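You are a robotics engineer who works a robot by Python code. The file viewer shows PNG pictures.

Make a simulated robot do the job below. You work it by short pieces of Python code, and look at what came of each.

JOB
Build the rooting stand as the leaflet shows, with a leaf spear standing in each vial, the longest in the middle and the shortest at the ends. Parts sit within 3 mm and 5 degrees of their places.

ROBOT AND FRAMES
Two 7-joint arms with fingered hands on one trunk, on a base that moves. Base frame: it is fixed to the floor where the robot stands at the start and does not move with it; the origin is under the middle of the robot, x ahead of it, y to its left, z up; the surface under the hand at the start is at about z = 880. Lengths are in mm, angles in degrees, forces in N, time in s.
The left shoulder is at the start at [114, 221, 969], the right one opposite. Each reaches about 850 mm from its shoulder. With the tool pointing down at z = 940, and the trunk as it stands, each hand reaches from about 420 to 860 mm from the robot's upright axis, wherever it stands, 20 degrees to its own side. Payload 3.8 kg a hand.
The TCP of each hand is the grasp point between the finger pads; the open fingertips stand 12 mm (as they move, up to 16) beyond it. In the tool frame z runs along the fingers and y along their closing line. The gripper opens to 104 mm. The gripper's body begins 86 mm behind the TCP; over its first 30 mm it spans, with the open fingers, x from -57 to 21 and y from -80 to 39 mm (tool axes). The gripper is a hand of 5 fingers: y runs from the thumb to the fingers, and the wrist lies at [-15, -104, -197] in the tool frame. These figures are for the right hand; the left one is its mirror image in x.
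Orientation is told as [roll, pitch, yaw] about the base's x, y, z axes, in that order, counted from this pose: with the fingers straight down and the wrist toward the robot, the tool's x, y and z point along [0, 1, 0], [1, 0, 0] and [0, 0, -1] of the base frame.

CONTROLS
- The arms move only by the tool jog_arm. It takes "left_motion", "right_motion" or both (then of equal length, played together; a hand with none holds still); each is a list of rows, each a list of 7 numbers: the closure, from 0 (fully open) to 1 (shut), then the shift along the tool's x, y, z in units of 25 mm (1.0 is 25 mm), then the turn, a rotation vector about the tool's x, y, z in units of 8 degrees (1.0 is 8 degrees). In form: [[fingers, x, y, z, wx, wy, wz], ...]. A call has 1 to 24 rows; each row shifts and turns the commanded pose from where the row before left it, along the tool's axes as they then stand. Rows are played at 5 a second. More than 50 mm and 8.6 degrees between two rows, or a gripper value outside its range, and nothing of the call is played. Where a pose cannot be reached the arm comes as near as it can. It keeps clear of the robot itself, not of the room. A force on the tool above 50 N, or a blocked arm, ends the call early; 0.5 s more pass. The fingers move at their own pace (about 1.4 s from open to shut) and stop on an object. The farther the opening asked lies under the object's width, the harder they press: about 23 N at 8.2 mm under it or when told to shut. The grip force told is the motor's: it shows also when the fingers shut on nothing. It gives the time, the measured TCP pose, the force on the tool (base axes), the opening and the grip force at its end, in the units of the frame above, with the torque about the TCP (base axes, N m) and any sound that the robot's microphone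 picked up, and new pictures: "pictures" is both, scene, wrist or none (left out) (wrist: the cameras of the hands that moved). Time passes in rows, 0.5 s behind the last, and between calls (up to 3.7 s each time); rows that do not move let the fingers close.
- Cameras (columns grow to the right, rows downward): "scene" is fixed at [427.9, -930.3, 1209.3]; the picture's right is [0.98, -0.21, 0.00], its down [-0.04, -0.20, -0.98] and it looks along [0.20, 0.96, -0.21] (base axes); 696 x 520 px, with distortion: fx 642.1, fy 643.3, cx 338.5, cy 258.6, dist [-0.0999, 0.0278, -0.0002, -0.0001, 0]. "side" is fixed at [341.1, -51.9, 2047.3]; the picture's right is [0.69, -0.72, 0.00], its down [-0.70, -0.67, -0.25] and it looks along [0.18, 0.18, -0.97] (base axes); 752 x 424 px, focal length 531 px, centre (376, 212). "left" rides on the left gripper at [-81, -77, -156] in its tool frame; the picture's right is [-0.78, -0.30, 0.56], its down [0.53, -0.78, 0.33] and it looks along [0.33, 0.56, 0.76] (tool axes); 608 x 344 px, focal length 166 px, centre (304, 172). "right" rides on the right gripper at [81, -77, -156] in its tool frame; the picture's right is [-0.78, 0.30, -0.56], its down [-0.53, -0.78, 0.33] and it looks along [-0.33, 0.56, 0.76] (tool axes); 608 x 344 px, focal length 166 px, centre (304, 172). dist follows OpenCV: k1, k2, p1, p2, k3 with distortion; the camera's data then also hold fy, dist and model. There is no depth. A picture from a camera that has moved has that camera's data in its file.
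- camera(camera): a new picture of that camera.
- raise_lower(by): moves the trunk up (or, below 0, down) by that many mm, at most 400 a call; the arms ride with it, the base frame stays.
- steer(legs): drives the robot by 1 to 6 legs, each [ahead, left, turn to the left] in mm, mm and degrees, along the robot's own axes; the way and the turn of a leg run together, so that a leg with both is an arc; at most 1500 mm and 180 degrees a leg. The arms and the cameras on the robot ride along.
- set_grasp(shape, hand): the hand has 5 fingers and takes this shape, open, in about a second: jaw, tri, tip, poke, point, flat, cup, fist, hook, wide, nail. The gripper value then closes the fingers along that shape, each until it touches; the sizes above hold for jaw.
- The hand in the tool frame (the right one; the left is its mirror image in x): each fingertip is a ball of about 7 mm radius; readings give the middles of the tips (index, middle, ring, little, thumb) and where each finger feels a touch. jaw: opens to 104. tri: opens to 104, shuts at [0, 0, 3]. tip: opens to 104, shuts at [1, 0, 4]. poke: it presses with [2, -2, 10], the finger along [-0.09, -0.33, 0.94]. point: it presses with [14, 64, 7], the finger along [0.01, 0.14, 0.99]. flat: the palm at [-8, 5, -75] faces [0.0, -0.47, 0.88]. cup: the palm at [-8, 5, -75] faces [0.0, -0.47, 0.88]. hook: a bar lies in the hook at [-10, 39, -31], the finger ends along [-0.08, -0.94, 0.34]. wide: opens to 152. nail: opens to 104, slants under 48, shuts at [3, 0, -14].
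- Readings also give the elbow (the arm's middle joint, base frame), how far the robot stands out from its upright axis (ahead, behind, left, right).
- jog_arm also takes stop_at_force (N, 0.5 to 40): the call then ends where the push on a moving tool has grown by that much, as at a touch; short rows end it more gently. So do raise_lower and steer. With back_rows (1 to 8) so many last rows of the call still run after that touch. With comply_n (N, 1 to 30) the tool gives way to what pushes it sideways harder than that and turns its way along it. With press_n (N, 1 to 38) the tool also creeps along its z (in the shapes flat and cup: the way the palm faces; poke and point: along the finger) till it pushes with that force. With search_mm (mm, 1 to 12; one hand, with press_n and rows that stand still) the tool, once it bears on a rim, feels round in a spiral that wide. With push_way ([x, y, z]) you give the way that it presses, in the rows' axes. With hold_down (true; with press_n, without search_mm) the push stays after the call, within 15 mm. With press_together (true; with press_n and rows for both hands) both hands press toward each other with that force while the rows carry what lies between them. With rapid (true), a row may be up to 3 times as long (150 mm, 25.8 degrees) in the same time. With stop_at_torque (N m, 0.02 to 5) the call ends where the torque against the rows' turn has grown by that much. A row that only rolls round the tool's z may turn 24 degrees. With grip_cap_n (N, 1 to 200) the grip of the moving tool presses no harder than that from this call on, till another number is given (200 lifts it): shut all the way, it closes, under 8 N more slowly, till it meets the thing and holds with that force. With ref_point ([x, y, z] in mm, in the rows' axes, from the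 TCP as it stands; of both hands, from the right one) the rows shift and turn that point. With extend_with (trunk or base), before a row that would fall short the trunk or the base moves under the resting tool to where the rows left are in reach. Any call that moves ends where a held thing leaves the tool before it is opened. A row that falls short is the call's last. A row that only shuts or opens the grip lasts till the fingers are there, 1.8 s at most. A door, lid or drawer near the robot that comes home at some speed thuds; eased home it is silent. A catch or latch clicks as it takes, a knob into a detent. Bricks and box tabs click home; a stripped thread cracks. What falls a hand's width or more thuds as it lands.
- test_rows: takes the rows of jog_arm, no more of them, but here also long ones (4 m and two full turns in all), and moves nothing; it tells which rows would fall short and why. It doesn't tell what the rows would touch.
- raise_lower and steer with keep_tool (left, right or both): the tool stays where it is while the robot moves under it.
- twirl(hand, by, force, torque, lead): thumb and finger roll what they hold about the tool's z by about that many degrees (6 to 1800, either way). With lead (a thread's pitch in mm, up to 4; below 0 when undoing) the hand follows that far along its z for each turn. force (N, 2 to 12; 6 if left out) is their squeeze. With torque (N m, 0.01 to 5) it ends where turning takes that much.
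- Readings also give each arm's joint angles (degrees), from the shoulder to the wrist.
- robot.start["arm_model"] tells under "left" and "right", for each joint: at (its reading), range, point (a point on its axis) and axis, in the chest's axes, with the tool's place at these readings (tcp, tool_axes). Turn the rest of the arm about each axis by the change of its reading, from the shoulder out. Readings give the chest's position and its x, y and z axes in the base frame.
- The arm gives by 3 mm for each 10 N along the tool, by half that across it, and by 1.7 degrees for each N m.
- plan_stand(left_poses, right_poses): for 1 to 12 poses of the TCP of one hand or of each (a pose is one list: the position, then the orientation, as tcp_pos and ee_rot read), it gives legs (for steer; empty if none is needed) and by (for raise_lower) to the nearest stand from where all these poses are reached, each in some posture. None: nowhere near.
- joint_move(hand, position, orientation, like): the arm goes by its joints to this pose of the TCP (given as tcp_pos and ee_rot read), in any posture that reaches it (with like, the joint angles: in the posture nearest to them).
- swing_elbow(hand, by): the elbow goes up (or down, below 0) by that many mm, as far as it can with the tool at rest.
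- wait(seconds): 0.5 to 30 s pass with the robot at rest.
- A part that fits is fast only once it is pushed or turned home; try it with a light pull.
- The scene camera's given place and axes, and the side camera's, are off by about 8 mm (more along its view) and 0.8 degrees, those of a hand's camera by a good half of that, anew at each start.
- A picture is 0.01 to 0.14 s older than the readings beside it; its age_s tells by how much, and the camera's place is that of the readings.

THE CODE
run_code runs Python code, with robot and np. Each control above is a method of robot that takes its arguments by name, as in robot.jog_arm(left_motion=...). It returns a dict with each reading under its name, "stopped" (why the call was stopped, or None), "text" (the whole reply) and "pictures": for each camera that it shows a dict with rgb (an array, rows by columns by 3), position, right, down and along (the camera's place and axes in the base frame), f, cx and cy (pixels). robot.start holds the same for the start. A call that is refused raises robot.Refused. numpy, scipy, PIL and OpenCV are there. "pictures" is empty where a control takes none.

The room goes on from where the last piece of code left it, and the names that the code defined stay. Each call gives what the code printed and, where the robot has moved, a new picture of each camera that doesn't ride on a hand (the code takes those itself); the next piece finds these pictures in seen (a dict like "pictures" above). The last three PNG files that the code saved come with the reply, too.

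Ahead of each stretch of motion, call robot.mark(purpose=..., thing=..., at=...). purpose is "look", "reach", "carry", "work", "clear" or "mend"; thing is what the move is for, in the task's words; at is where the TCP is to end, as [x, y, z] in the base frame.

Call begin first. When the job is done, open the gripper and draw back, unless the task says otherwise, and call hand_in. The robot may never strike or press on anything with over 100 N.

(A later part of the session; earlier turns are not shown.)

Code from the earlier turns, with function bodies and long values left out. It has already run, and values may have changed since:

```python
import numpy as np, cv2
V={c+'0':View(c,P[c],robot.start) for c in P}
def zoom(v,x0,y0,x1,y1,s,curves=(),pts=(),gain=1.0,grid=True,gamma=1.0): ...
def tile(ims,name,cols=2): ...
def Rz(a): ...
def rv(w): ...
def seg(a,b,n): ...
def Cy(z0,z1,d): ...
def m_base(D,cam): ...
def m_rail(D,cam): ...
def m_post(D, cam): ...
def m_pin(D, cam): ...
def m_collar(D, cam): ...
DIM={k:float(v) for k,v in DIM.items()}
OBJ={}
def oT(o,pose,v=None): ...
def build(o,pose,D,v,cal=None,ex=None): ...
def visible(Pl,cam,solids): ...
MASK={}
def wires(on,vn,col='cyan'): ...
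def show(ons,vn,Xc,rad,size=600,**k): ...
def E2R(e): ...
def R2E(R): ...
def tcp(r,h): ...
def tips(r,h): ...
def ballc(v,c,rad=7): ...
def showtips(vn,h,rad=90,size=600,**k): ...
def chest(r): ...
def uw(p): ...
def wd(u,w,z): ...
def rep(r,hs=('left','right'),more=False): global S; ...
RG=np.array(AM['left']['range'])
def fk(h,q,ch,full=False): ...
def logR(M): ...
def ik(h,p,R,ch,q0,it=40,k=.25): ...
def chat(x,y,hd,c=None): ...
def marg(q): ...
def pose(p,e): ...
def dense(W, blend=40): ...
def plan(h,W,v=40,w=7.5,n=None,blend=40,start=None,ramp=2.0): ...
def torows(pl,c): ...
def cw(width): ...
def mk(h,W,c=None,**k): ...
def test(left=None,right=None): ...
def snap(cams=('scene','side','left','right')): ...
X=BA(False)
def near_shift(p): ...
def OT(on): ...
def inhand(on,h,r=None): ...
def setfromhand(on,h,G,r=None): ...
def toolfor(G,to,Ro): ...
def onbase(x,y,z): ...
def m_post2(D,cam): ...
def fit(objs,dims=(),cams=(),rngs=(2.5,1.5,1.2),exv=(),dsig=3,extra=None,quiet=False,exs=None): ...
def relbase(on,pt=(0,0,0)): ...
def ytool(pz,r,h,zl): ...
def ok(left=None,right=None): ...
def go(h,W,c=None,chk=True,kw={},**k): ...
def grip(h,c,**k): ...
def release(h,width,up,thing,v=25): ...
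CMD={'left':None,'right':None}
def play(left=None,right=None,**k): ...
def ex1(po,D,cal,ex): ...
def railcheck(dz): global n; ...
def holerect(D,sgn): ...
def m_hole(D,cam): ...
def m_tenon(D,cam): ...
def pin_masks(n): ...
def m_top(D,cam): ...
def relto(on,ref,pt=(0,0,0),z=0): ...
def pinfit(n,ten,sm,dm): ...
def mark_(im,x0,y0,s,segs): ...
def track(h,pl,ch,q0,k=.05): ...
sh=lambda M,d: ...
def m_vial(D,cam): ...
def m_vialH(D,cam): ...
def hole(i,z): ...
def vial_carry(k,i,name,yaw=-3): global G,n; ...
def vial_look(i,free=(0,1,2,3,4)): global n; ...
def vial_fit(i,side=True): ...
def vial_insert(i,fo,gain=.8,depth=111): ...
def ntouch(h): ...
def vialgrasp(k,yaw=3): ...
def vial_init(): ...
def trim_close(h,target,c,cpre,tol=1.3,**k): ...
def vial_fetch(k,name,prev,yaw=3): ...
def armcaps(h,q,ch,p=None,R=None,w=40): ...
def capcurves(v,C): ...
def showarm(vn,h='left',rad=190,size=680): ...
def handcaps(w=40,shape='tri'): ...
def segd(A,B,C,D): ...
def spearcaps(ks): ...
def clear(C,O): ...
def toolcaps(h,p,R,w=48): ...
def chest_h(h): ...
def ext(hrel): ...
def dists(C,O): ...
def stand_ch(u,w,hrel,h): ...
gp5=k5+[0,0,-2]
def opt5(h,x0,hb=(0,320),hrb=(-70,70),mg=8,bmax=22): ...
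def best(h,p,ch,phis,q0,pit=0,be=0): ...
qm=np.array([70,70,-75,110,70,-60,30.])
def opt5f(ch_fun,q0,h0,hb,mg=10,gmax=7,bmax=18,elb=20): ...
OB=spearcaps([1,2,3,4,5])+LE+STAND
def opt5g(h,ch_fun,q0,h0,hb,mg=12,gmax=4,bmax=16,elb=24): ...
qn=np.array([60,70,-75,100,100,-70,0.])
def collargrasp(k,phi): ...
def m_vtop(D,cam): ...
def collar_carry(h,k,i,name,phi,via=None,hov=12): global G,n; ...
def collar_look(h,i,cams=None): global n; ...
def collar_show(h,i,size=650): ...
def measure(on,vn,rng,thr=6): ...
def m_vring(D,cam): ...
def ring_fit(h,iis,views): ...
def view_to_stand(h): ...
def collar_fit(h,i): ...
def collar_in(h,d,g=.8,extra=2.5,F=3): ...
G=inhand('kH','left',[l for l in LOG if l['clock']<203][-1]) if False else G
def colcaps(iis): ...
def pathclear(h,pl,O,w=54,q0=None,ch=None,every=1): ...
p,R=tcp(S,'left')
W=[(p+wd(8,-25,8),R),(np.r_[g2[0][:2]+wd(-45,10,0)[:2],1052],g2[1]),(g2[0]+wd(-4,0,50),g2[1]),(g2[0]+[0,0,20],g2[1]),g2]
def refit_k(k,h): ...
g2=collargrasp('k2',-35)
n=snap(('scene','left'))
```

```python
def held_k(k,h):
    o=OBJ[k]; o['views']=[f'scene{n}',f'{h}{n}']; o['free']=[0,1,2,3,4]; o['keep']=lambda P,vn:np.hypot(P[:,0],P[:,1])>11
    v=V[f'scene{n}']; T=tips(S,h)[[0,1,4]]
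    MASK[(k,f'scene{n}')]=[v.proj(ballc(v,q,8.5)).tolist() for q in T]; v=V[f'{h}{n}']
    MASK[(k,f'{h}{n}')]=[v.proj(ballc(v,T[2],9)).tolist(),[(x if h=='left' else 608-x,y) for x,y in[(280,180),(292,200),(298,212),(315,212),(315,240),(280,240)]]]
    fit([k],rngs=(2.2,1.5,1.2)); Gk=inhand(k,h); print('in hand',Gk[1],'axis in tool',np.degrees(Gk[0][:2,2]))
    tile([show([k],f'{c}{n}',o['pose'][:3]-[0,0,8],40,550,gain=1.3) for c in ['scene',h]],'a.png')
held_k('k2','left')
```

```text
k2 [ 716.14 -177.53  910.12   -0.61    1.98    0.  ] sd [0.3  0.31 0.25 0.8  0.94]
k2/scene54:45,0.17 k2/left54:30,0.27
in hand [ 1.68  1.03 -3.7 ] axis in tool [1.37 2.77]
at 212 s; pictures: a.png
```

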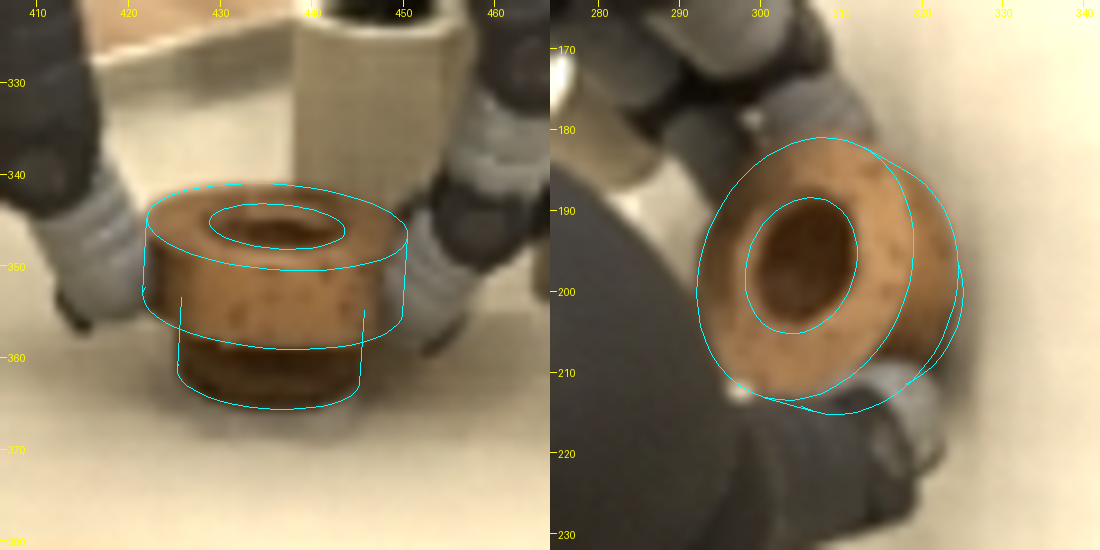

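```python
def rim(i): return OBJ[f'w{i}']['pose'][:3].copy() if f'w{i}' in OBJ else hole(i,1006.5)
def collar_carry(h,k,i,name,phi,via=None,hov=11,dry=False,O=None):
    global G,n
    G=inhand(k,h); p,R=tcp(S,h)
    yv=R[:,1]; Rv=Rz(21+phi-np.degrees(np.arctan2(yv[1],yv[0]))+OBJ[k]['pose'][5]); tg=toolfor(G,np.r_[rim(i)[:2],1006.5+DIM['ch']+DIM['qh']+hov],Rv)
    W=via(p,R,tg)+[(tg[0]+[0,0,12],tg[1]),tg]
    kw=dict(v=[26]+[42]*(len(W)-2)+[9],blend=[35]*(len(W)-2)+[12],start=CMD[h])
    print('target',tg[0],R2E(tg[1]))
    if dry: return pathclear(h,plan(h,W,**kw),O or OB,w=32)
    robot.mark(purpose='carry',thing=name,at=(tg[0]-[0,0,hov+DIM['qh']]).tolist())
    go(h,W,kw=dict(more=True),**kw)
    return collar_look(h,i)
print([k for k in OBJ if k.startswith('w')],[rim(i) for i in range(1,6)])
via2=lambda p,R,tg:[(p+wd(-3,0,45),R),(np.r_[p[:2]+wd(-55,15,0)[:2],1062],R),(np.r_[tg[0][:2]+wd(0,-45,0)[:2],1058],tg[1])]
collar_carry('left','k2',2,'second collar',-14,via2,dry=True)
```

```text
['w1', 'w2', 'w3', 'w4', 'w5'] [array([ 480.97,  140.96, 1006.5 ]), array([ 499.9 ,   99.07, 1006.5 ]), array([ 519.46,   57.43, 1006.5 ]), array([ 539.7 ,   13.05, 1006.5 ]), array([ 559.02,  -29.72, 1006.5 ])]
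target [ 499.26   97.39 1036.66] [ 1.38 -2.77  6.95]
([714, -180, 907], np.float64(0.0), 35, 21.2, 'curl', 't2')
([713, -180, 914], np.float64(0.0), 35, 21.4, 'curl', 't2')
([713, -180, 933], np.float64(0.0), 37, 22.2, 'curl', 't2')
([707, -180, 958], np.float64(0.0), 39, 27.5, 'fing', 't2')
([691, -182, 995], np.float64(0.0), 42, 42.2, 'fing', 't2')
([673, -183, 1032], np.float64(0.0), 42, 58.1, 'curl', 't1')
([650, -169, 1059], np.float64(0.0), 36, 73.9, 'tip', 'stand')
([628, -135, 1061], np.float64(0.0), 33, 46.8, 'tip', 'stand')
([607, -99, 1061], np.float64(0.0), 31, 29.0, 'tip', 'stand')
([587, -64, 1060], np.float64(0.0), 28, 26.9, 'tip', 'stand')
([566, -29, 1059], np.float64(0.0), 22, 27.0, 'tip', 'stand')
([545, 6, 1059], np.float64(0.0), 16, 27.5, 'tip', 'stand')
([524, 41, 1058], np.float64(0.0), 11, 27.8, 'tip', 'stand')
([507, 77, 1053], np.float64(0.0), 7, 23.0, 'tip', 'stand')
([499, 97, 1045], np.float64(0.0), 7, 15.8, 'tip', 'stand')
([499, 97, 1039], np.float64(0.0), 7, 9.7, 'tip', 'stand')
([499, 97, 1037], np.float64(0.0), 7, 7.6, 'tip', 'stand')
at 212 s; pictures: none, as the robot has not moved
```

```python
collar_carry('left','k2',2,'second collar',-16,via2)
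view_to_stand('left')
d=collar_fit('left',2)
collar_show('left',2,550)
```

```text
target [ 499.2    97.42 1036.66] [ 1.38 -2.77  4.95]
t 215.7 stopped: None
  left [498.8, 98.0, 1036.3] [1.6, -2.9, 5.0] F [0.2, 1.3, -0.8] T [0.01, -0.01, -0.03] w 29.6 g 10.0 q [21, 89, -42, 137, 34, -63, 76]
   tips [[-9.3, 18.2, 4.0], [8.4, 23.7, 3.7], [25.2, -3.4, -65.0], [37.0, -5.1, -70.4], [1.3, -23.2, 3.6]]
  > left_touch: [[-8.2, 16.7, 4.6], [8.6, 17.5, 4.1], -, -, [2.5, -18.1, 3.0]]
  > left joints allow a turn about the tool's z of: [40.0, -100.0]
snap 55
view [-0.   -0.07  0.39  0.02 -0.01  0.05]
kH [ 500.42  100.7  1039.05    0.63   -1.47   19.16] sd [0.28 0.3  0.31 1.1  0.95]
kH/scene55:41,0.22 kH/left55:29,0.19
plug vs rim [1.75 1.46 9.61] axis [-1.53 -0.49] in hand [ 2.62  1.98 -2.58]
at 216 s; pictures: scene, side, a.png
```

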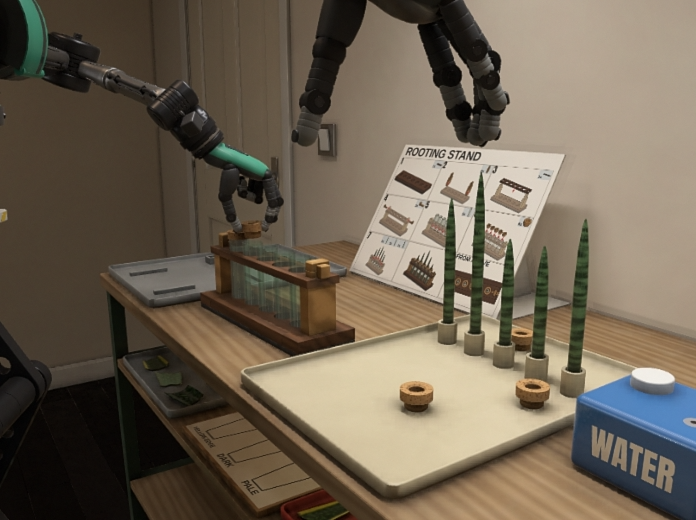

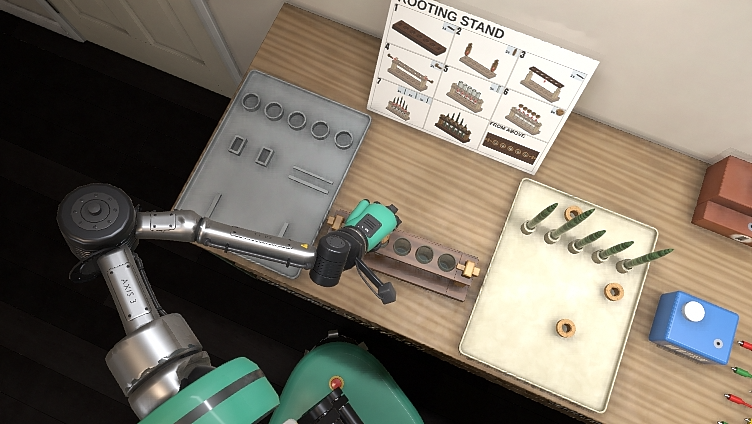

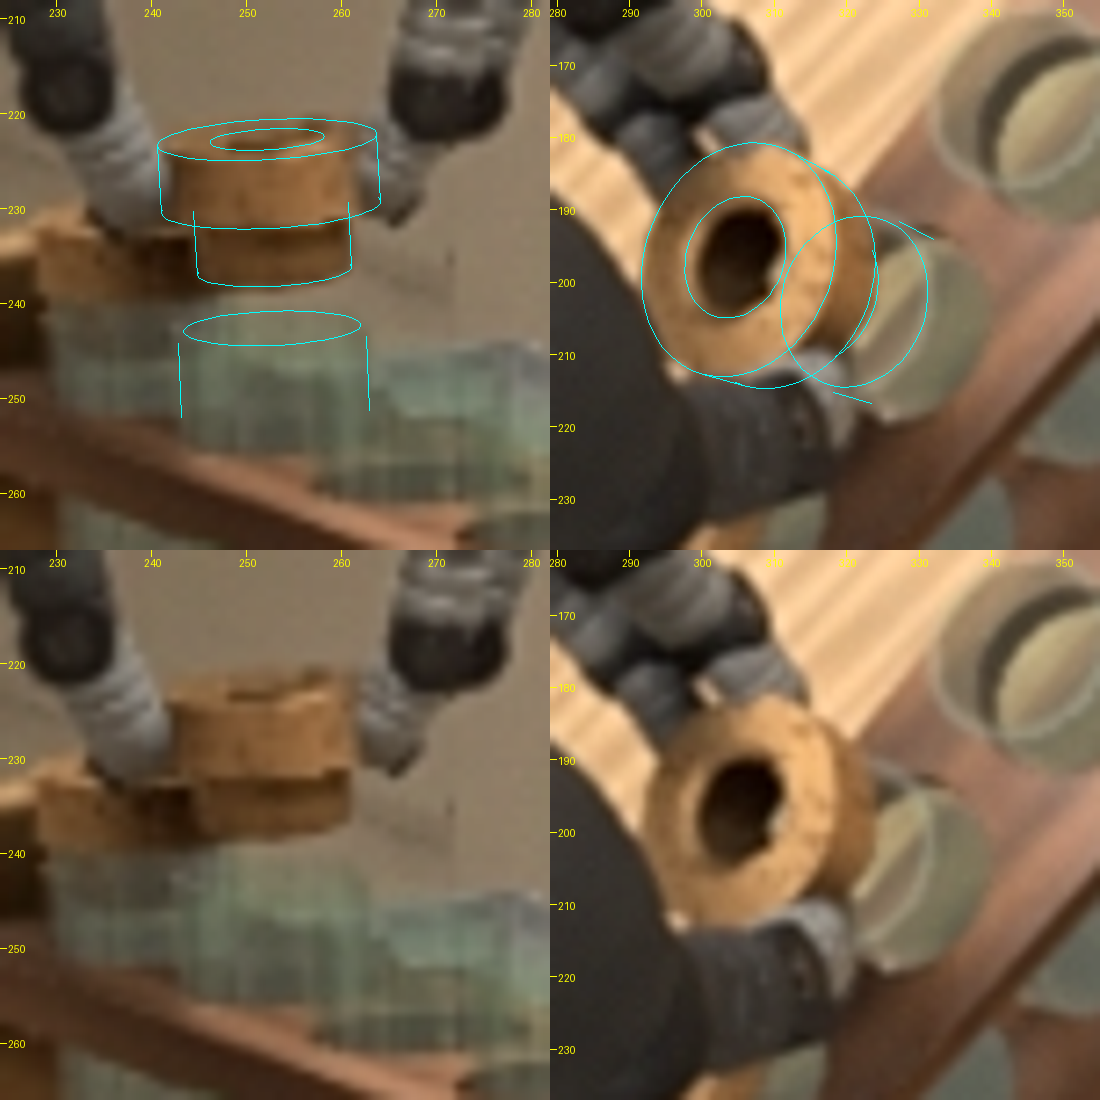

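```python
G=inhand('kH','left')
def collar_in(h,d,g=.8,extra=2.5,F=3):
    p,R=tcp(S,h); c=np.r_[-g*d[:2],0]
    zs=p[2]-d[2]-DIM['qh']; print('seat z expected',round(zs,1))
    W=[(p+c-[0,0,max(1,d[2]-7)],R),(np.r_[(p+c)[:2],zs-extra],R)]
    return go(h,W,v=[2.5,4.5],blend=1,ramp=1,kw=dict(stop_at_force=F,more=True))
r=collar_in('left',d)
collar_look('left',2); collar_show('left',2,550)
```

```text
seat z expected 1015.5
t 217.9 stopped: stopped in row 7 (left hand): the force on the tool changed by as much as was asked; the commanded pose now lies on the row's line, as far along as the tool got
  left [498.1, 96.2, 1016.5] [1.6, -2.9, 5.0] F [0.8, 0.2, 0.8] T [-0.02, 0.05, 0.02] w 29.6 g 10.2 q [20, 87, -43, 136, 29, -63, 77]
   tips [[-9.3, 18.2, 4.0], [8.4, 23.7, 3.7], [25.2, -3.4, -65.0], [37.0, -5.1, -70.4], [1.3, -23.2, 3.6]]
  > left_touch: [[-8.3, 16.3, 4.5], [7.7, 17.6, 2.8], -, -, [1.9, -18.0, 3.6]]
  > left joints allow a turn about the tool's z of: [40.0, -100.0]
  > stopped in row 7 (left hand): the force on the tool changed by as much as was asked; the commanded pose now lies on the row's line, as far along as the tool got
snap 56
at 218 s; pictures: scene, side, a.png
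```

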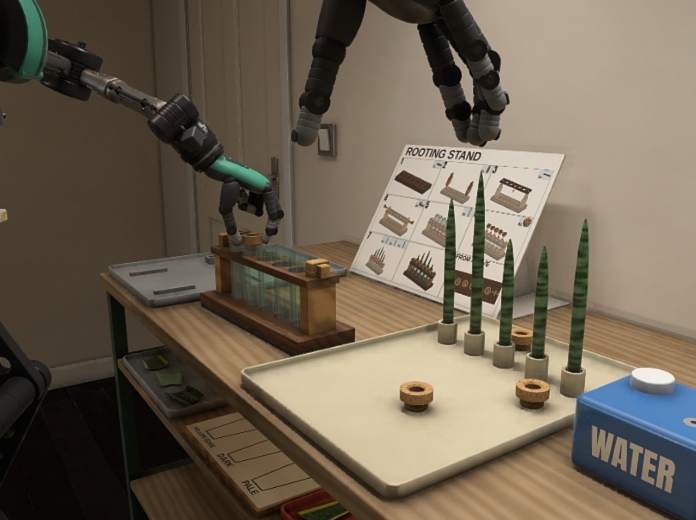

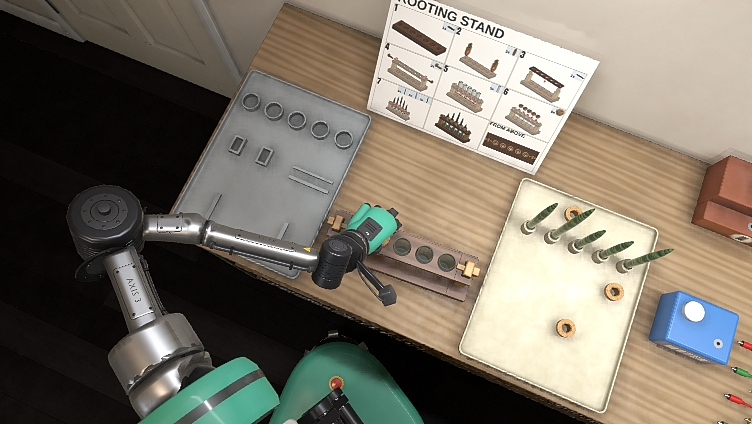

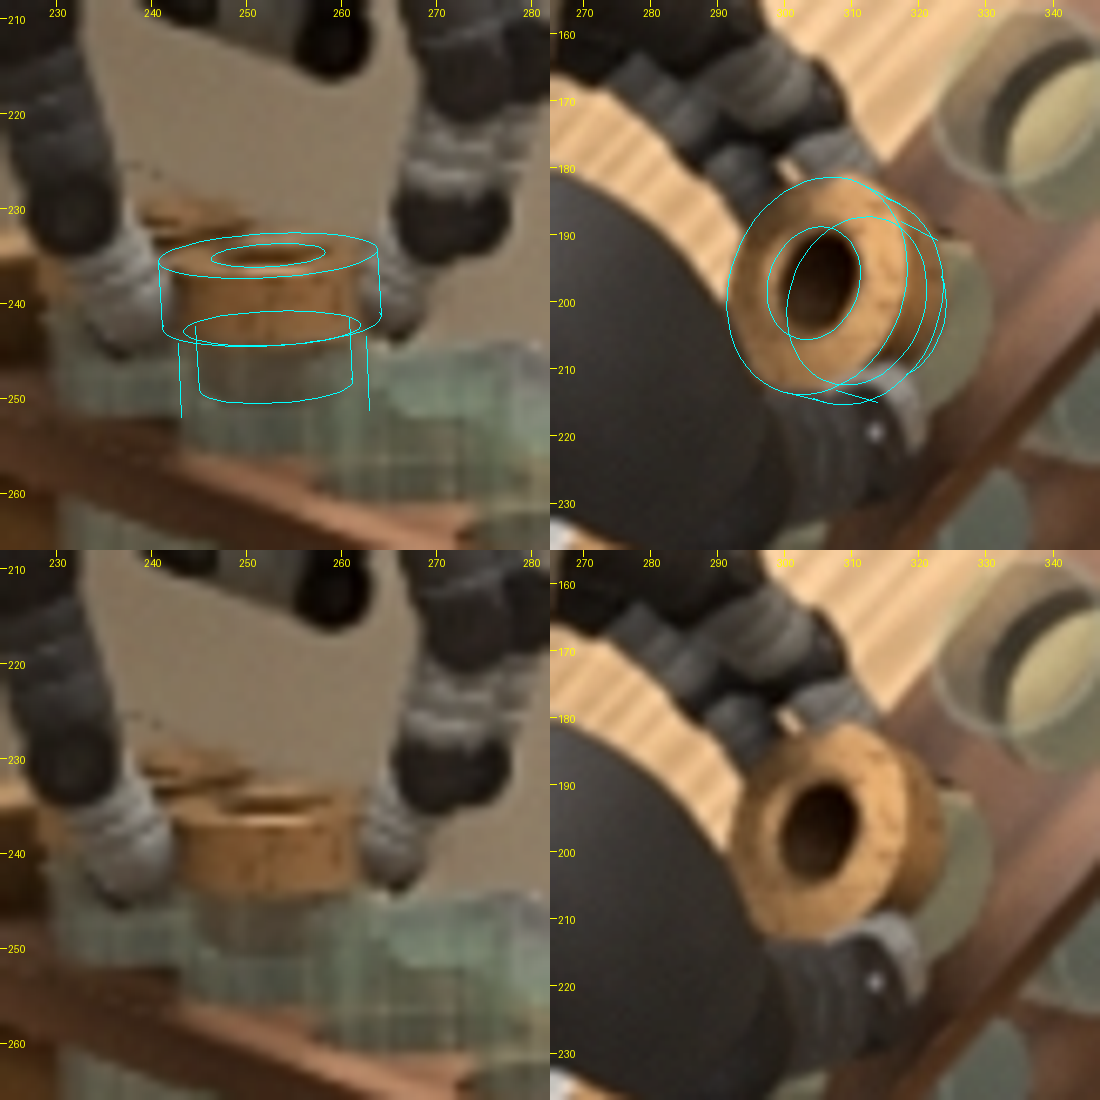

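```python
g3=collargrasp('k3',-40); p,R=tcp(S,'left')
def other(h): 
    p_,R_=tcp(S,h); return armcaps(h,np.array(S[h+'_joint angles']),chest(S),p_,R_,w=104)
W3=lambda p,R:[(p+wd(4,-25,8),R),(np.r_[g3[0][:2]+wd(0,70,0)[:2],1050],g3[1]),(g3[0]+wd(0,3,55),g3[1]),(g3[0]+[0,0,20],g3[1]),g3]
pl=plan('left',W3(p+[0,0,32],R),v=[40,45,40,22,12],blend=[15,60,15,5],start=(p+[0,0,32],R))
pathclear('left',pl,OB+other('right'))
```

```text
([498, 96, 1048], np.float64(0.0), 6, 22.2, 'tip', 'stand')
([503, 88, 1052], np.float64(0.0), 7, 25.3, 'tip', 'stand')
([516, 61, 1056], np.float64(0.0), 9, 29.7, 'tip', 'stand')
([531, 19, 1055], np.float64(0.0), 13, 27.2, 'tip', 'stand')
([546, -23, 1054], np.float64(0.0), 17, 24.8, 'tip', 'stand')
([561, -65, 1054], np.float64(0.0), 23, 22.8, 'tip', 'stand')
([577, -107, 1053], np.float64(0.0), 29, 31.4, 'tip', 'stand')
([592, -150, 1052], np.float64(0.0), 31, 46.6, 'tip', 'stand')
([607, -192, 1050], np.float64(0.0), 33, 74.8, 'tip', 'stand')
([621, -230, 1038], np.float64(0.0), 38, 102.6, 'tip', 'stand')
([632, -259, 1014], np.float64(0.0), 36, 119.9, 'curl', 't2')
([641, -282, 983], np.float64(0.0), 30, 118.3, 'curl', 't3')
([646, -296, 956], np.float64(0.0), 26, 118.1, 'curl', 't3')
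([647, -299, 934], np.float64(0.0), 25, 118.0, 'curl', 't3')
([647, -299, 920], np.float64(0.0), 24, 117.8, 'curl', 't3')
([647, -299, 911], np.float64(0.0), 24, 117.5, 'fore2', 'stand')
([647, -299, 908], np.float64(0.0), 23, 116.7, 'fore2', 'stand')
at 218 s; pictures: none, as the robot has not moved
```

```python
OBJ['c2']=dict(OBJ['kH'])
release('left',49,31,'second collar')
p,R=CMD['left']
robot.mark(purpose='reach',thing='third collar',at=g3[0].tolist())
go('left',W3(p,R),c=cw(53),v=[40,45,40,22,12],blend=[15,60,15,5],start=CMD['left'],kw=dict(more=True))
n=snap(('scene','side','left'))
refit_k('k3','left')
tile([show(['k3'],f'{c}{n}',g3[0],50,500,gain=1.3) for c in ['scene','left']],'a.png')
g3=collargrasp('k3',-40); print(g3[0]-tcp(S,'left')[0])
```

```text
t 220.2 stopped: None
  left [500.5, 95.8, 1046.7] [1.6, -2.9, 4.9] F [0.0, 1.0, 0.2] T [-0.01, 0.02, 0.01] w 48.7 g 0.0 q [22, 90, -41, 138, 36, -64, 76]
  > left joints allow a turn about the tool's z of: [40.0, -50.0]
t 223.8 stopped: None
  left [649.2, -298.5, 906.0] [0.2, -1.3, -19.0] F [0.4, 0.0, 0.8] T [-0.01, -0.01, -0.04] w 51.9 g 0.0 q [51, 0, -64, 55, 17, -56, 46]
   tips [[-9.5, 33.8, 4.2], [9.6, 33.1, 3.9], [24.8, -7.7, -55.7], [37.3, -8.6, -61.9], [0.2, -34.2, 3.0]]
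  > left joints allow a turn about the tool's z of: [60.0, -40.0]
snap 57
k3 [ 647.9  -299.56  909.78    0.      0.      0.  ] sd [0.13 0.2 ]
k3/scene57:60,0.15 k3/left57:36,0.74 k3/side0:45,0.20
moved [-0.08 -0.26  0.    0.    0.    0.  ]
[-1.97 -0.84  1.77]
at 224 s; pictures: scene, side, a.png
```

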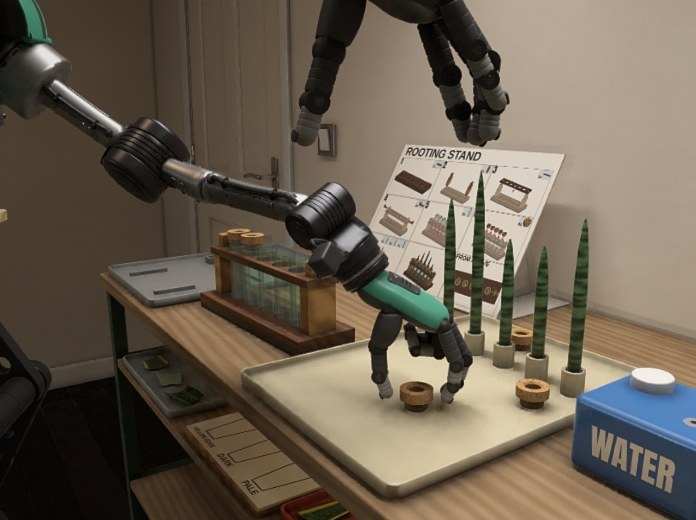

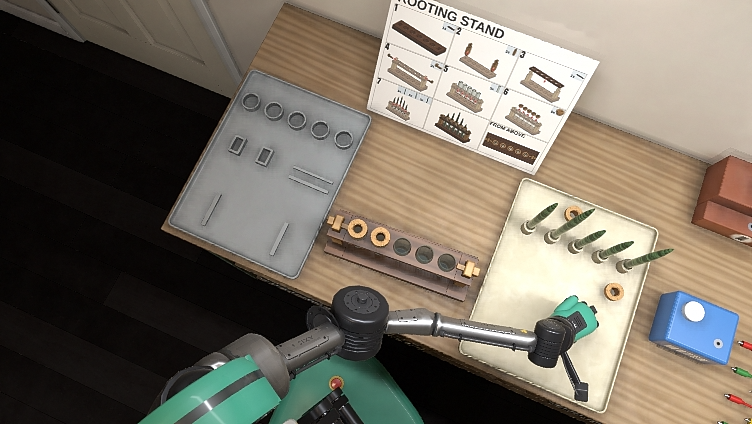

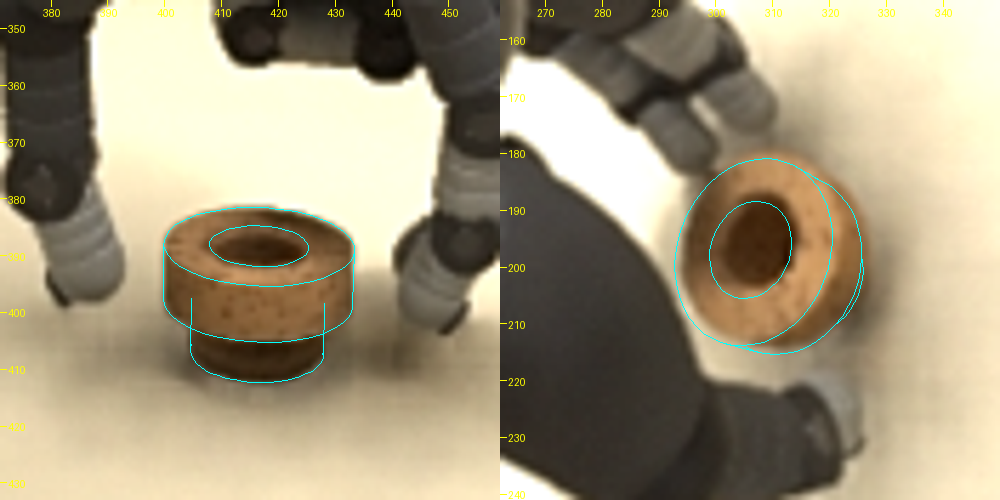

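```python
r=trim_close('left',g3[0]+[0.5,-0.5,0],.85,cw(53),grip_cap_n=10)
n=snap(('scene','left')); held_k('k3','left')
```

```text
residual [-1.47 -1.34  1.77]
t 225.7 stopped: None
  left [647.2, -300.0, 908.5] [0.3, -1.3, -19.0] F [0.1, -0.7, 0.4] T [-0.02, -0.01, -0.02] w 31.9 g 10.1 q [51, 0, -64, 55, 17, -56, 46]
   tips [[-8.8, 21.7, 4.6], [8.3, 21.7, 3.4], [24.8, -6.8, -59.5], [35.2, -6.7, -66.5], [-0.3, -24.4, 2.2]]
  > left_mean force: [-0.01, -0.04, 0.28]
  > left_touch: [[-7.0, 17.5, 3.9], [6.2, 17.3, 3.0], -, -, [0.1, -18.2, 3.0]]
  > right_mean force: [0.02, -0.25, -0.04]
  > left joints allow a turn about the tool's z of: [60.0, -40.0]
snap 58
k3 [ 646.81 -300.15  910.93    0.77   -1.28    0.  ] sd [0.26 0.29 0.22 0.72 0.8 ]
k3/scene58:41,0.17 k3/left58:35,0.27
in hand [-0.26 -0.26 -2.44] axis in tool [-0.85  0.34]
at 226 s; pictures: scene, side, a.png
```

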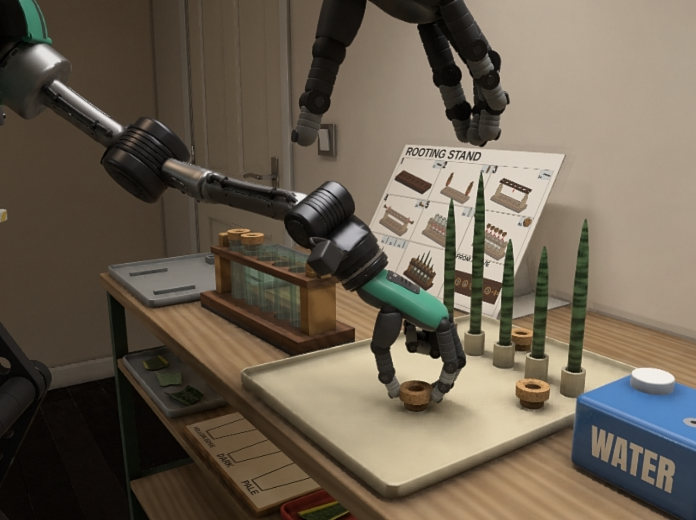

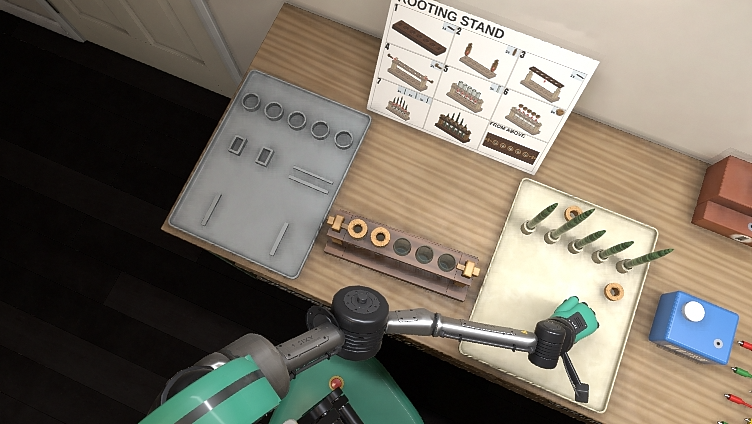

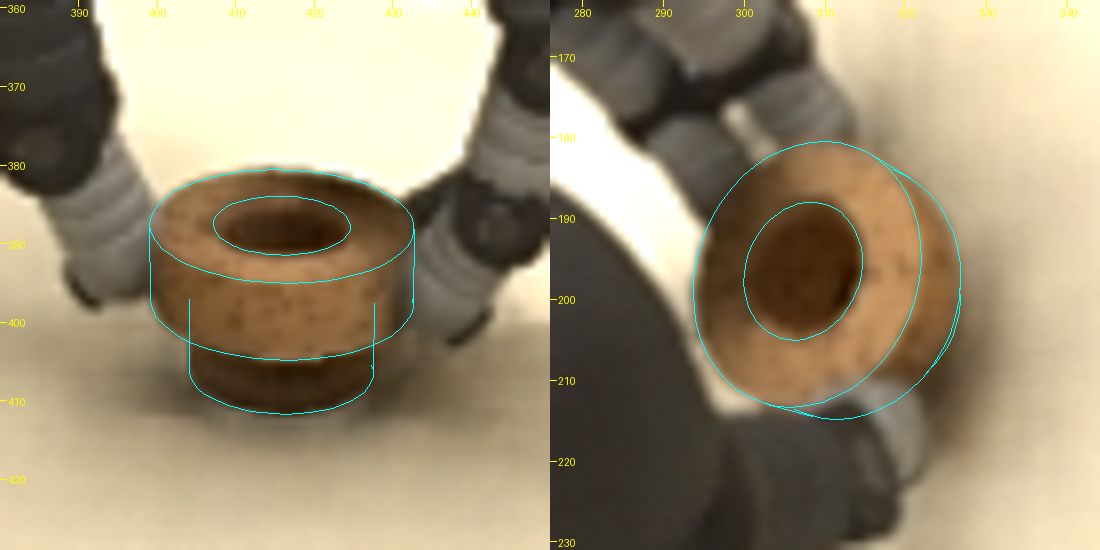

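```python
via3=lambda p,R,tg:[(p+wd(0,3,45),R),(np.r_[p[:2]+wd(-5,75,0)[:2],1062],R),(np.r_[tg[0][:2]+wd(0,-45,0)[:2],1058],tg[1])]
collar_carry('left','k3',3,'third collar',-14,via3)
view_to_stand('left')
d=collar_fit('left',3)
collar_show('left',3,550)
```

```text
target [ 519.71   57.68 1038.  ] [-0.85 -0.34  7.01]
t 229.4 stopped: None
  left [518.9, 57.4, 1036.8] [-1.0, -0.4, 7.2] F [0.0, 0.1, -0.5] T [0.0, -0.01, -0.01] w 30.8 g 9.5 q [22, 73, -36, 132, 35, -75, 70]
   tips [[-8.8, 21.7, 4.6], [10.1, 20.7, 3.7], [24.7, -5.1, -64.9], [37.5, -5.4, -71.0], [-0.9, -23.7, 2.5]]
  > left_touch: [[-6.0, 17.9, 4.1], [6.0, 16.9, 3.8], -, -, [-0.7, -18.2, 3.0]]
  > left joints allow a turn about the tool's z of: [230.0, -100.0]
snap 59
view [0.33 0.24 0.33 0.02 0.01 0.05]
kH [ 520.75   57.16 1038.07    1.44    0.46   26.19] sd [0.28 0.31 0.29 1.09 0.89]
kH/scene59:44,0.15 kH/left59:34,0.19
plug vs rim [ 0.86 -0.2   8.64] axis [ 0.51 -1.43] in hand [-0.49  1.81 -1.25]
at 229 s; pictures: scene, side, a.png
```

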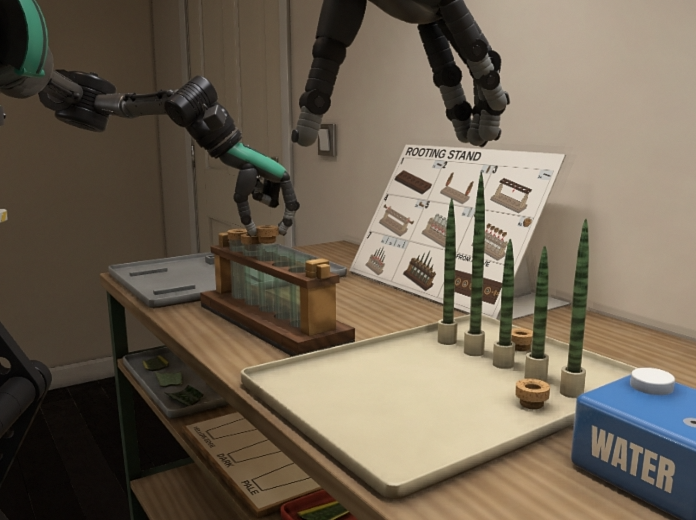

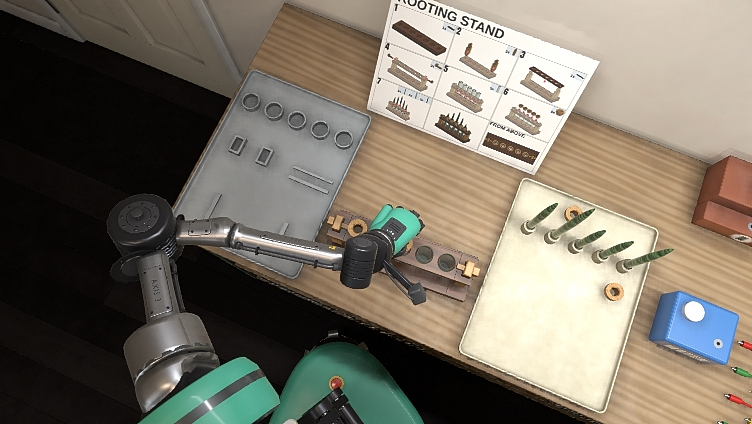

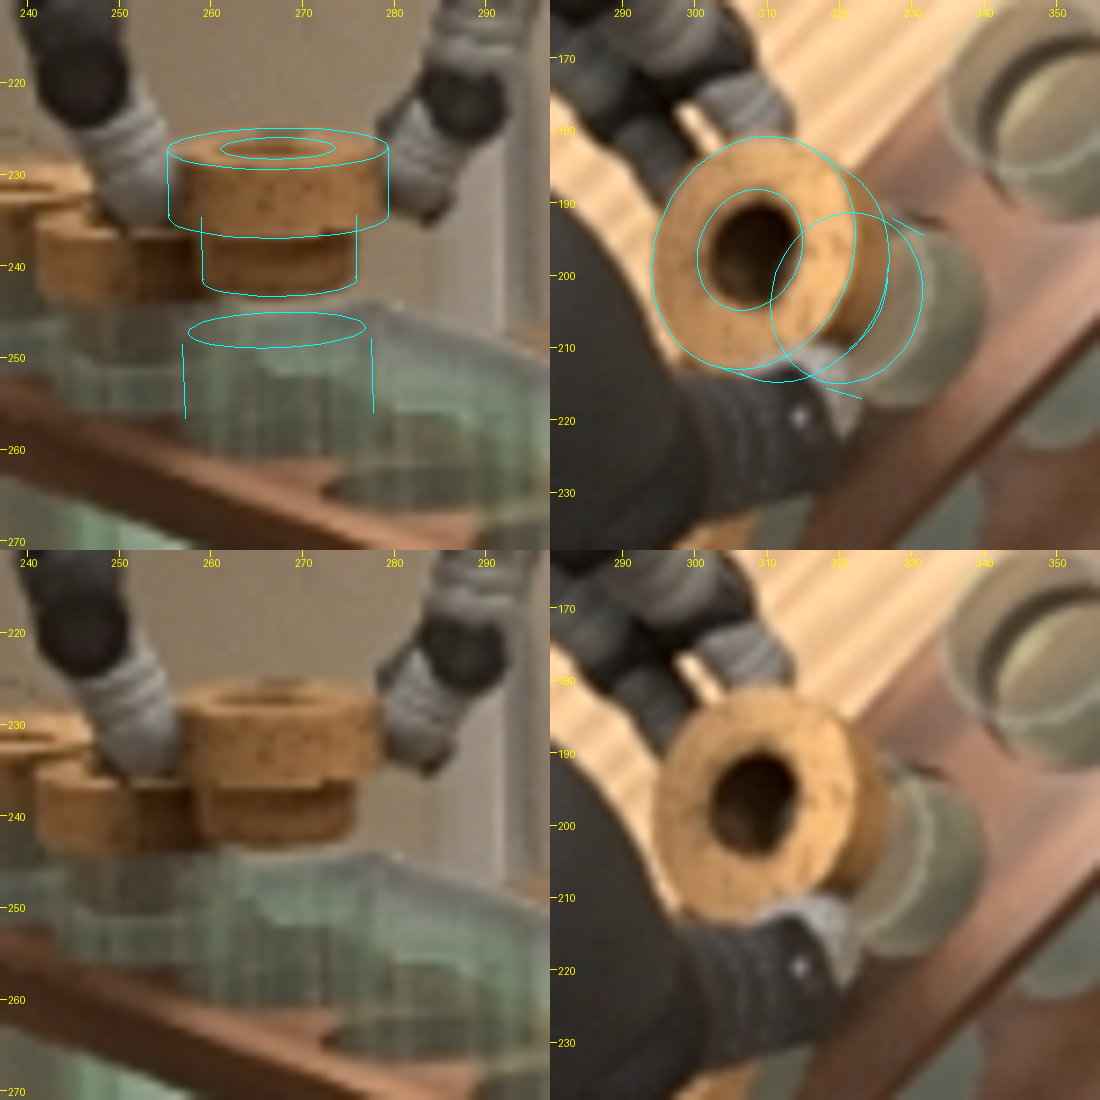

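```python
G=inhand('kH','left')
ring_fit('left',[4,5],['left55','left59'])
r=collar_in('left',d,g=.6)
collar_look('left',3)
tile([show(['kH','w3'],f'{c}{n}',hole(3,1015),48,500,gain=1.4) for c in ['scene','left']]+[show(['w4','w5'],f'left{k}',(hole(4,1006)+hole(5,1006))/2,70,500,gain=1.4) for k in (55,59)],'a.png')
```

```text
w4 [ 541.11   13.32 1006.5     0.      0.      0.  ] sd [0.21 0.3 ]
w5 [ 559.67  -30.04 1006.5     0.      0.      0.  ] sd [0.23 0.23]
w4/left55:14,0.17 w4/left59:22,0.28 w5/left55:19,0.41 w5/left59:21,0.25
[[1.4, -0.3, 0.0], [0.5, -0.6, 0.0]]
seat z expected 1017.0
t 231.4 stopped: stopped in row 7 (left hand): the force on the tool changed by as much as was asked; the commanded pose now lies on the row's line, as far along as the tool got
  left [519.4, 57.5, 1018.1] [-1.0, -0.4, 7.2] F [-0.1, 0.2, 1.7] T [0.03, -0.02, -0.03] w 28.8 g 10.4 q [20, 72, -38, 131, 32, -73, 71]
   tips [[-8.8, 21.7, 4.6], [10.1, 20.7, 3.7], [24.7, -5.1, -64.9], [37.5, -5.4, -71.0], [0.6, -24.0, 3.6]]
  > left_touch: [[-5.7, 18.3, 2.9], [6.2, 17.2, 4.1], -, -, [0.1, -18.9, 2.9]]
  > left joints allow a turn about the tool's z of: [230.0, -100.0]
  > stopped in row 7 (left hand): the force on the tool changed by as much as was asked; the commanded pose now lies on the row's line, as far along as the tool got
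snap 60
at 231 s; pictures: scene, side, a.png
```

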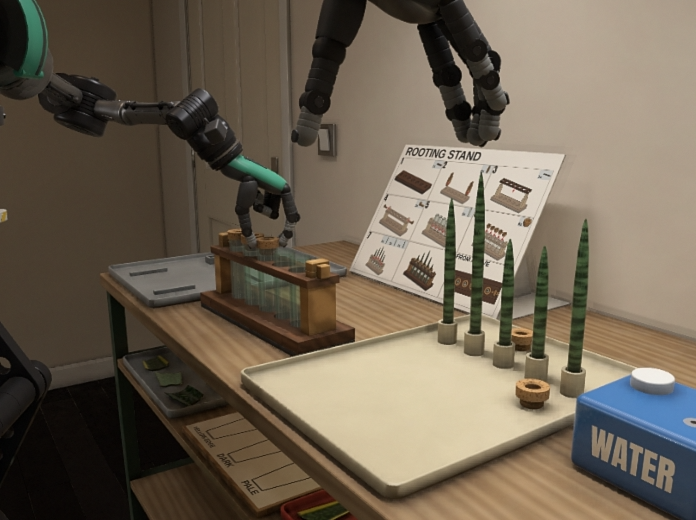

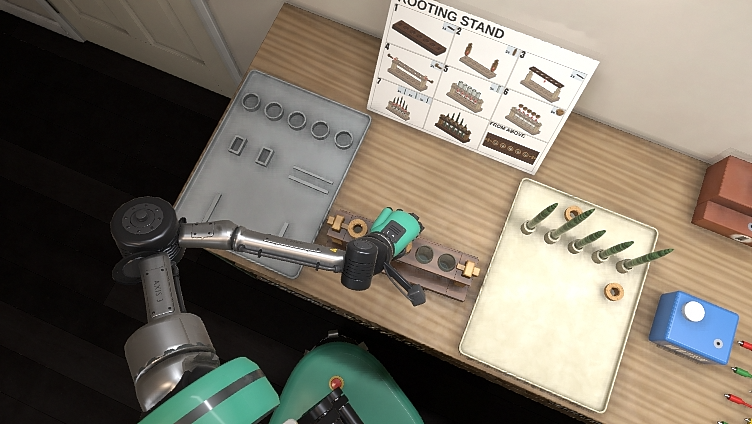

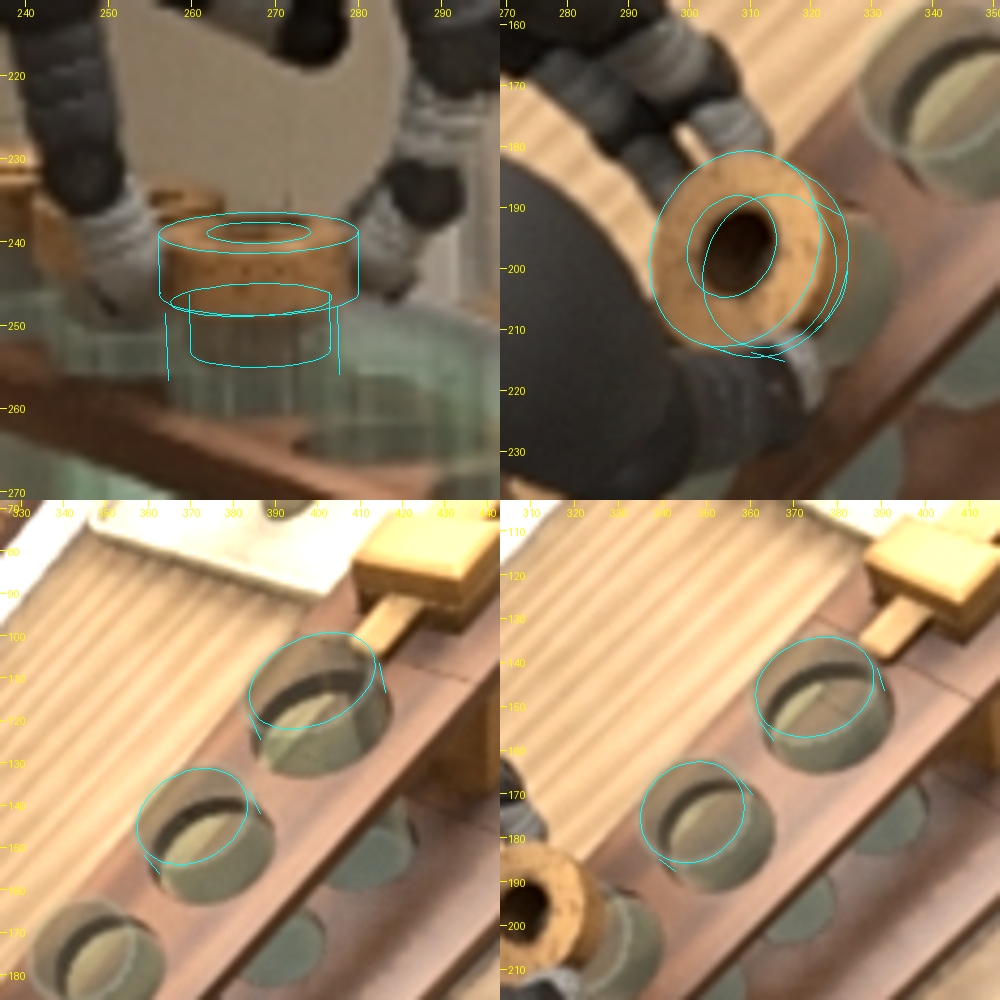

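```python
n=snap(('right',))
v=V[f'right{n}']
th=np.linspace(0,2*np.pi,60)
cs=[]
for u_,w_ in [(15,-560)]:
    c=wd(u_,w_,0); cs.append((np.c_[c[0]+383*np.cos(th),c[1]+383*np.sin(th),0*th+5],'red'))
cs=[(np.array([q for q in c[0] if (q-v.pose()[1])@v.pose()[0][:,2]>50]),c[1]) for c in cs]
zoom(v,0,0,608,344,2,curves=cs,gain=1.5,gamma=.6,grid=False).save('a.png')
print([ext(a) for a in range(-30,91,15)])
print(qn,qm,gp5, S['right_joint angles'], RG)
```

```text
snap 61
[np.float64(281.5711061606722), np.float64(271.3335794845595), np.float64(255.0), np.float64(271.3335794845595), np.float64(281.5711061606722), np.float64(294.15642097360376), np.float64(301.8986557915229), np.float64(291.895423253114), np.float64(262.0)]
[ 60.  70. -75. 100. 100. -70.   0.] [ 70.  70. -75. 110.  70. -60.  30.] [ 851.89 -155.78  907.2 ] [102.5, 70.1, -92.6, 105.1, -100.5, 63.9, -151.6] [[ -66.  170.]
 [ -23.  147.]
 [-147.  147.]
 [   2.  144.]
 [-164.  164.]
 [-115.  115.]
 [-172.  172.]]
at 231 s; pictures: a.png
```

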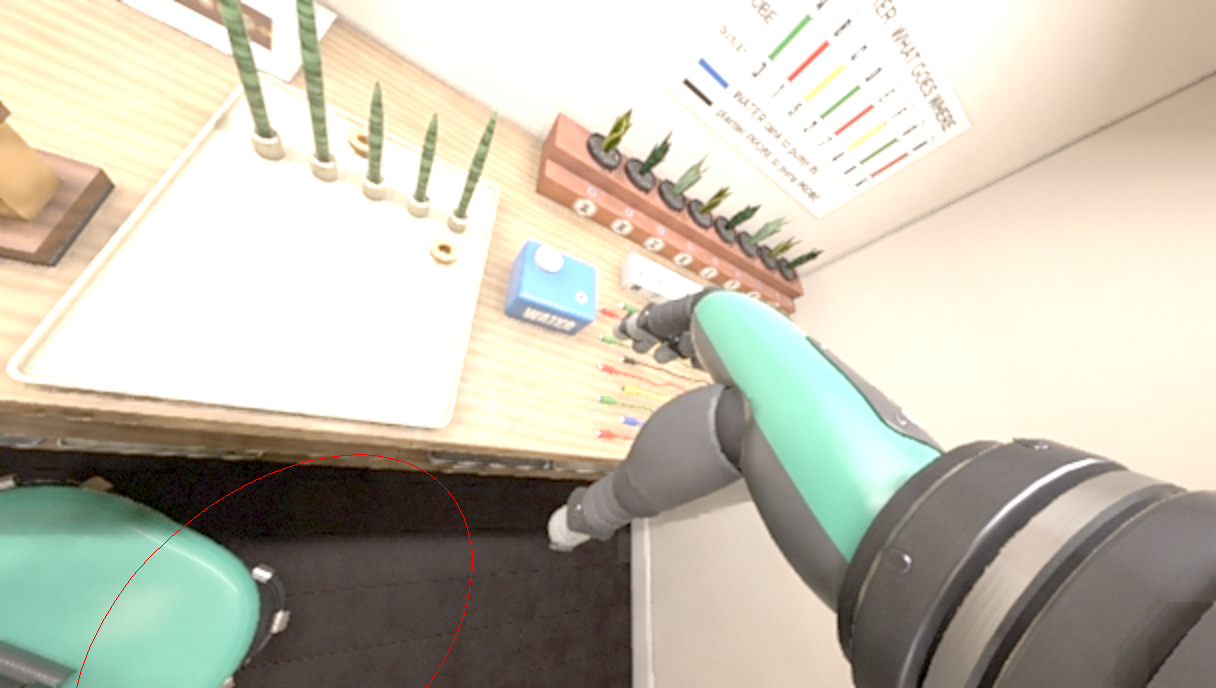

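```python
t_,d_=v.ray((316,300)); print('wall',uw(t_-d_*t_[2]/d_[2]))
def survey(u,w,hrel,h=320):
    ch=stand_ch(u,w,hrel,h); print('--- stand',u,w,hrel,h)
    def one(nm,p,phis,be=0):
        o=[]
        for ph in phis:
            q,e=ik('right',np.array(p,float),E2R([0,0,21+ph])@rv([0,be,0]),ch,qn,it=60,k=.1); o.append(f"{ph}:{round(marg(q)) if e<1 else -round(e)}")
        print(nm,' '.join(o),np.round(q))
    one('k4',OBJ['k4']['pose'][:3],[20,35,50,65])
    one('k5',gp5,[60,73,85],16)
    for i in (4,5): one(f'v{i}',hole(i,1016),[0,15,30,45])
    for k in range(1,6): one(f't{k}',X[f't{k}']-[0,0,22 if k in(3,4) else 40],[0,15,30,45])
    for i,z in zip(range(1,6),[1035,1057,1097,1057,1035]):
        one(f'p{i}lo',hole(i,z),[0,15,30,45]); one(f'p{i}hi',hole(i,z+145),[0,15,30,45])
survey(15,-560,62)
```

```text
wall [  -95.4  -1615.95     0.  ]
--- stand 15 -560 62 320
k4 20:26 35:29 50:32 65:31 [  71.  111. -116.  105.  117.  -10.  -39.]
k5 60:28 73:31 85:-9 [ 55.  50. -50.   5. 118. -75. -81.]
v4 0:20 15:28 30:38 45:48 [ 67.  52. -77.  94.  42. -67.  66.]
v5 0:19 15:27 30:37 45:40 [ 64.  61. -76. 104.  41. -67.  68.]
t1 0:34 15:44 30:43 45:45 [ 61.  87. -71.  99.  64. -49.  39.]
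t2 0:34 15:35 30:36 45:39 [ 61.  99. -69. 105.  73. -48.  33.]
t3 0:33 15:32 30:34 45:37 [ 54. 105. -76. 107.  71. -33.  34.]
t4 0:28 15:29 30:31 45:33 [ 54. 114. -81. 109.  79. -26.  25.]
t5 0:25 15:26 30:24 45:25 [ 58. 122. -85. 110.  94. -26.   7.]
p1lo 0:-7 15:31 30:40 45:45 [ 76.  22. -79.  53.  47. -62.  55.]
p1hi 0:-4 15:28 30:34 45:40 [ 90.  23. -77.  55.  54. -75.  49.]
p2lo 0:24 15:31 30:38 45:47 [ 76.  35. -78.  72.  46. -68.  59.]
p2hi 0:15 15:21 30:28 45:35 [ 90.  34. -76.  72.  56. -80.  53.]
p3lo 0:17 15:24 30:32 45:41 [ 78.  45. -77.  86.  49. -74.  61.]
p3hi 0:11 15:16 30:22 45:29 [ 93.  43. -75.  83.  59. -86.  54.]
p4lo 0:17 15:25 30:34 45:44 [ 71.  53. -76.  96.  45. -71.  65.]
p4hi 0:11 15:15 30:23 45:31 [ 87.  53. -73.  96.  58. -84.  58.]
p5lo 0:17 15:25 30:35 45:39 [ 66.  62. -76. 105.  43. -69.  67.]
p5hi 0:10 15:15 30:23 45:32 [ 82.  62. -71. 107.  57. -83.  59.]
at 231 s; pictures: none, as the robot has not moved
```

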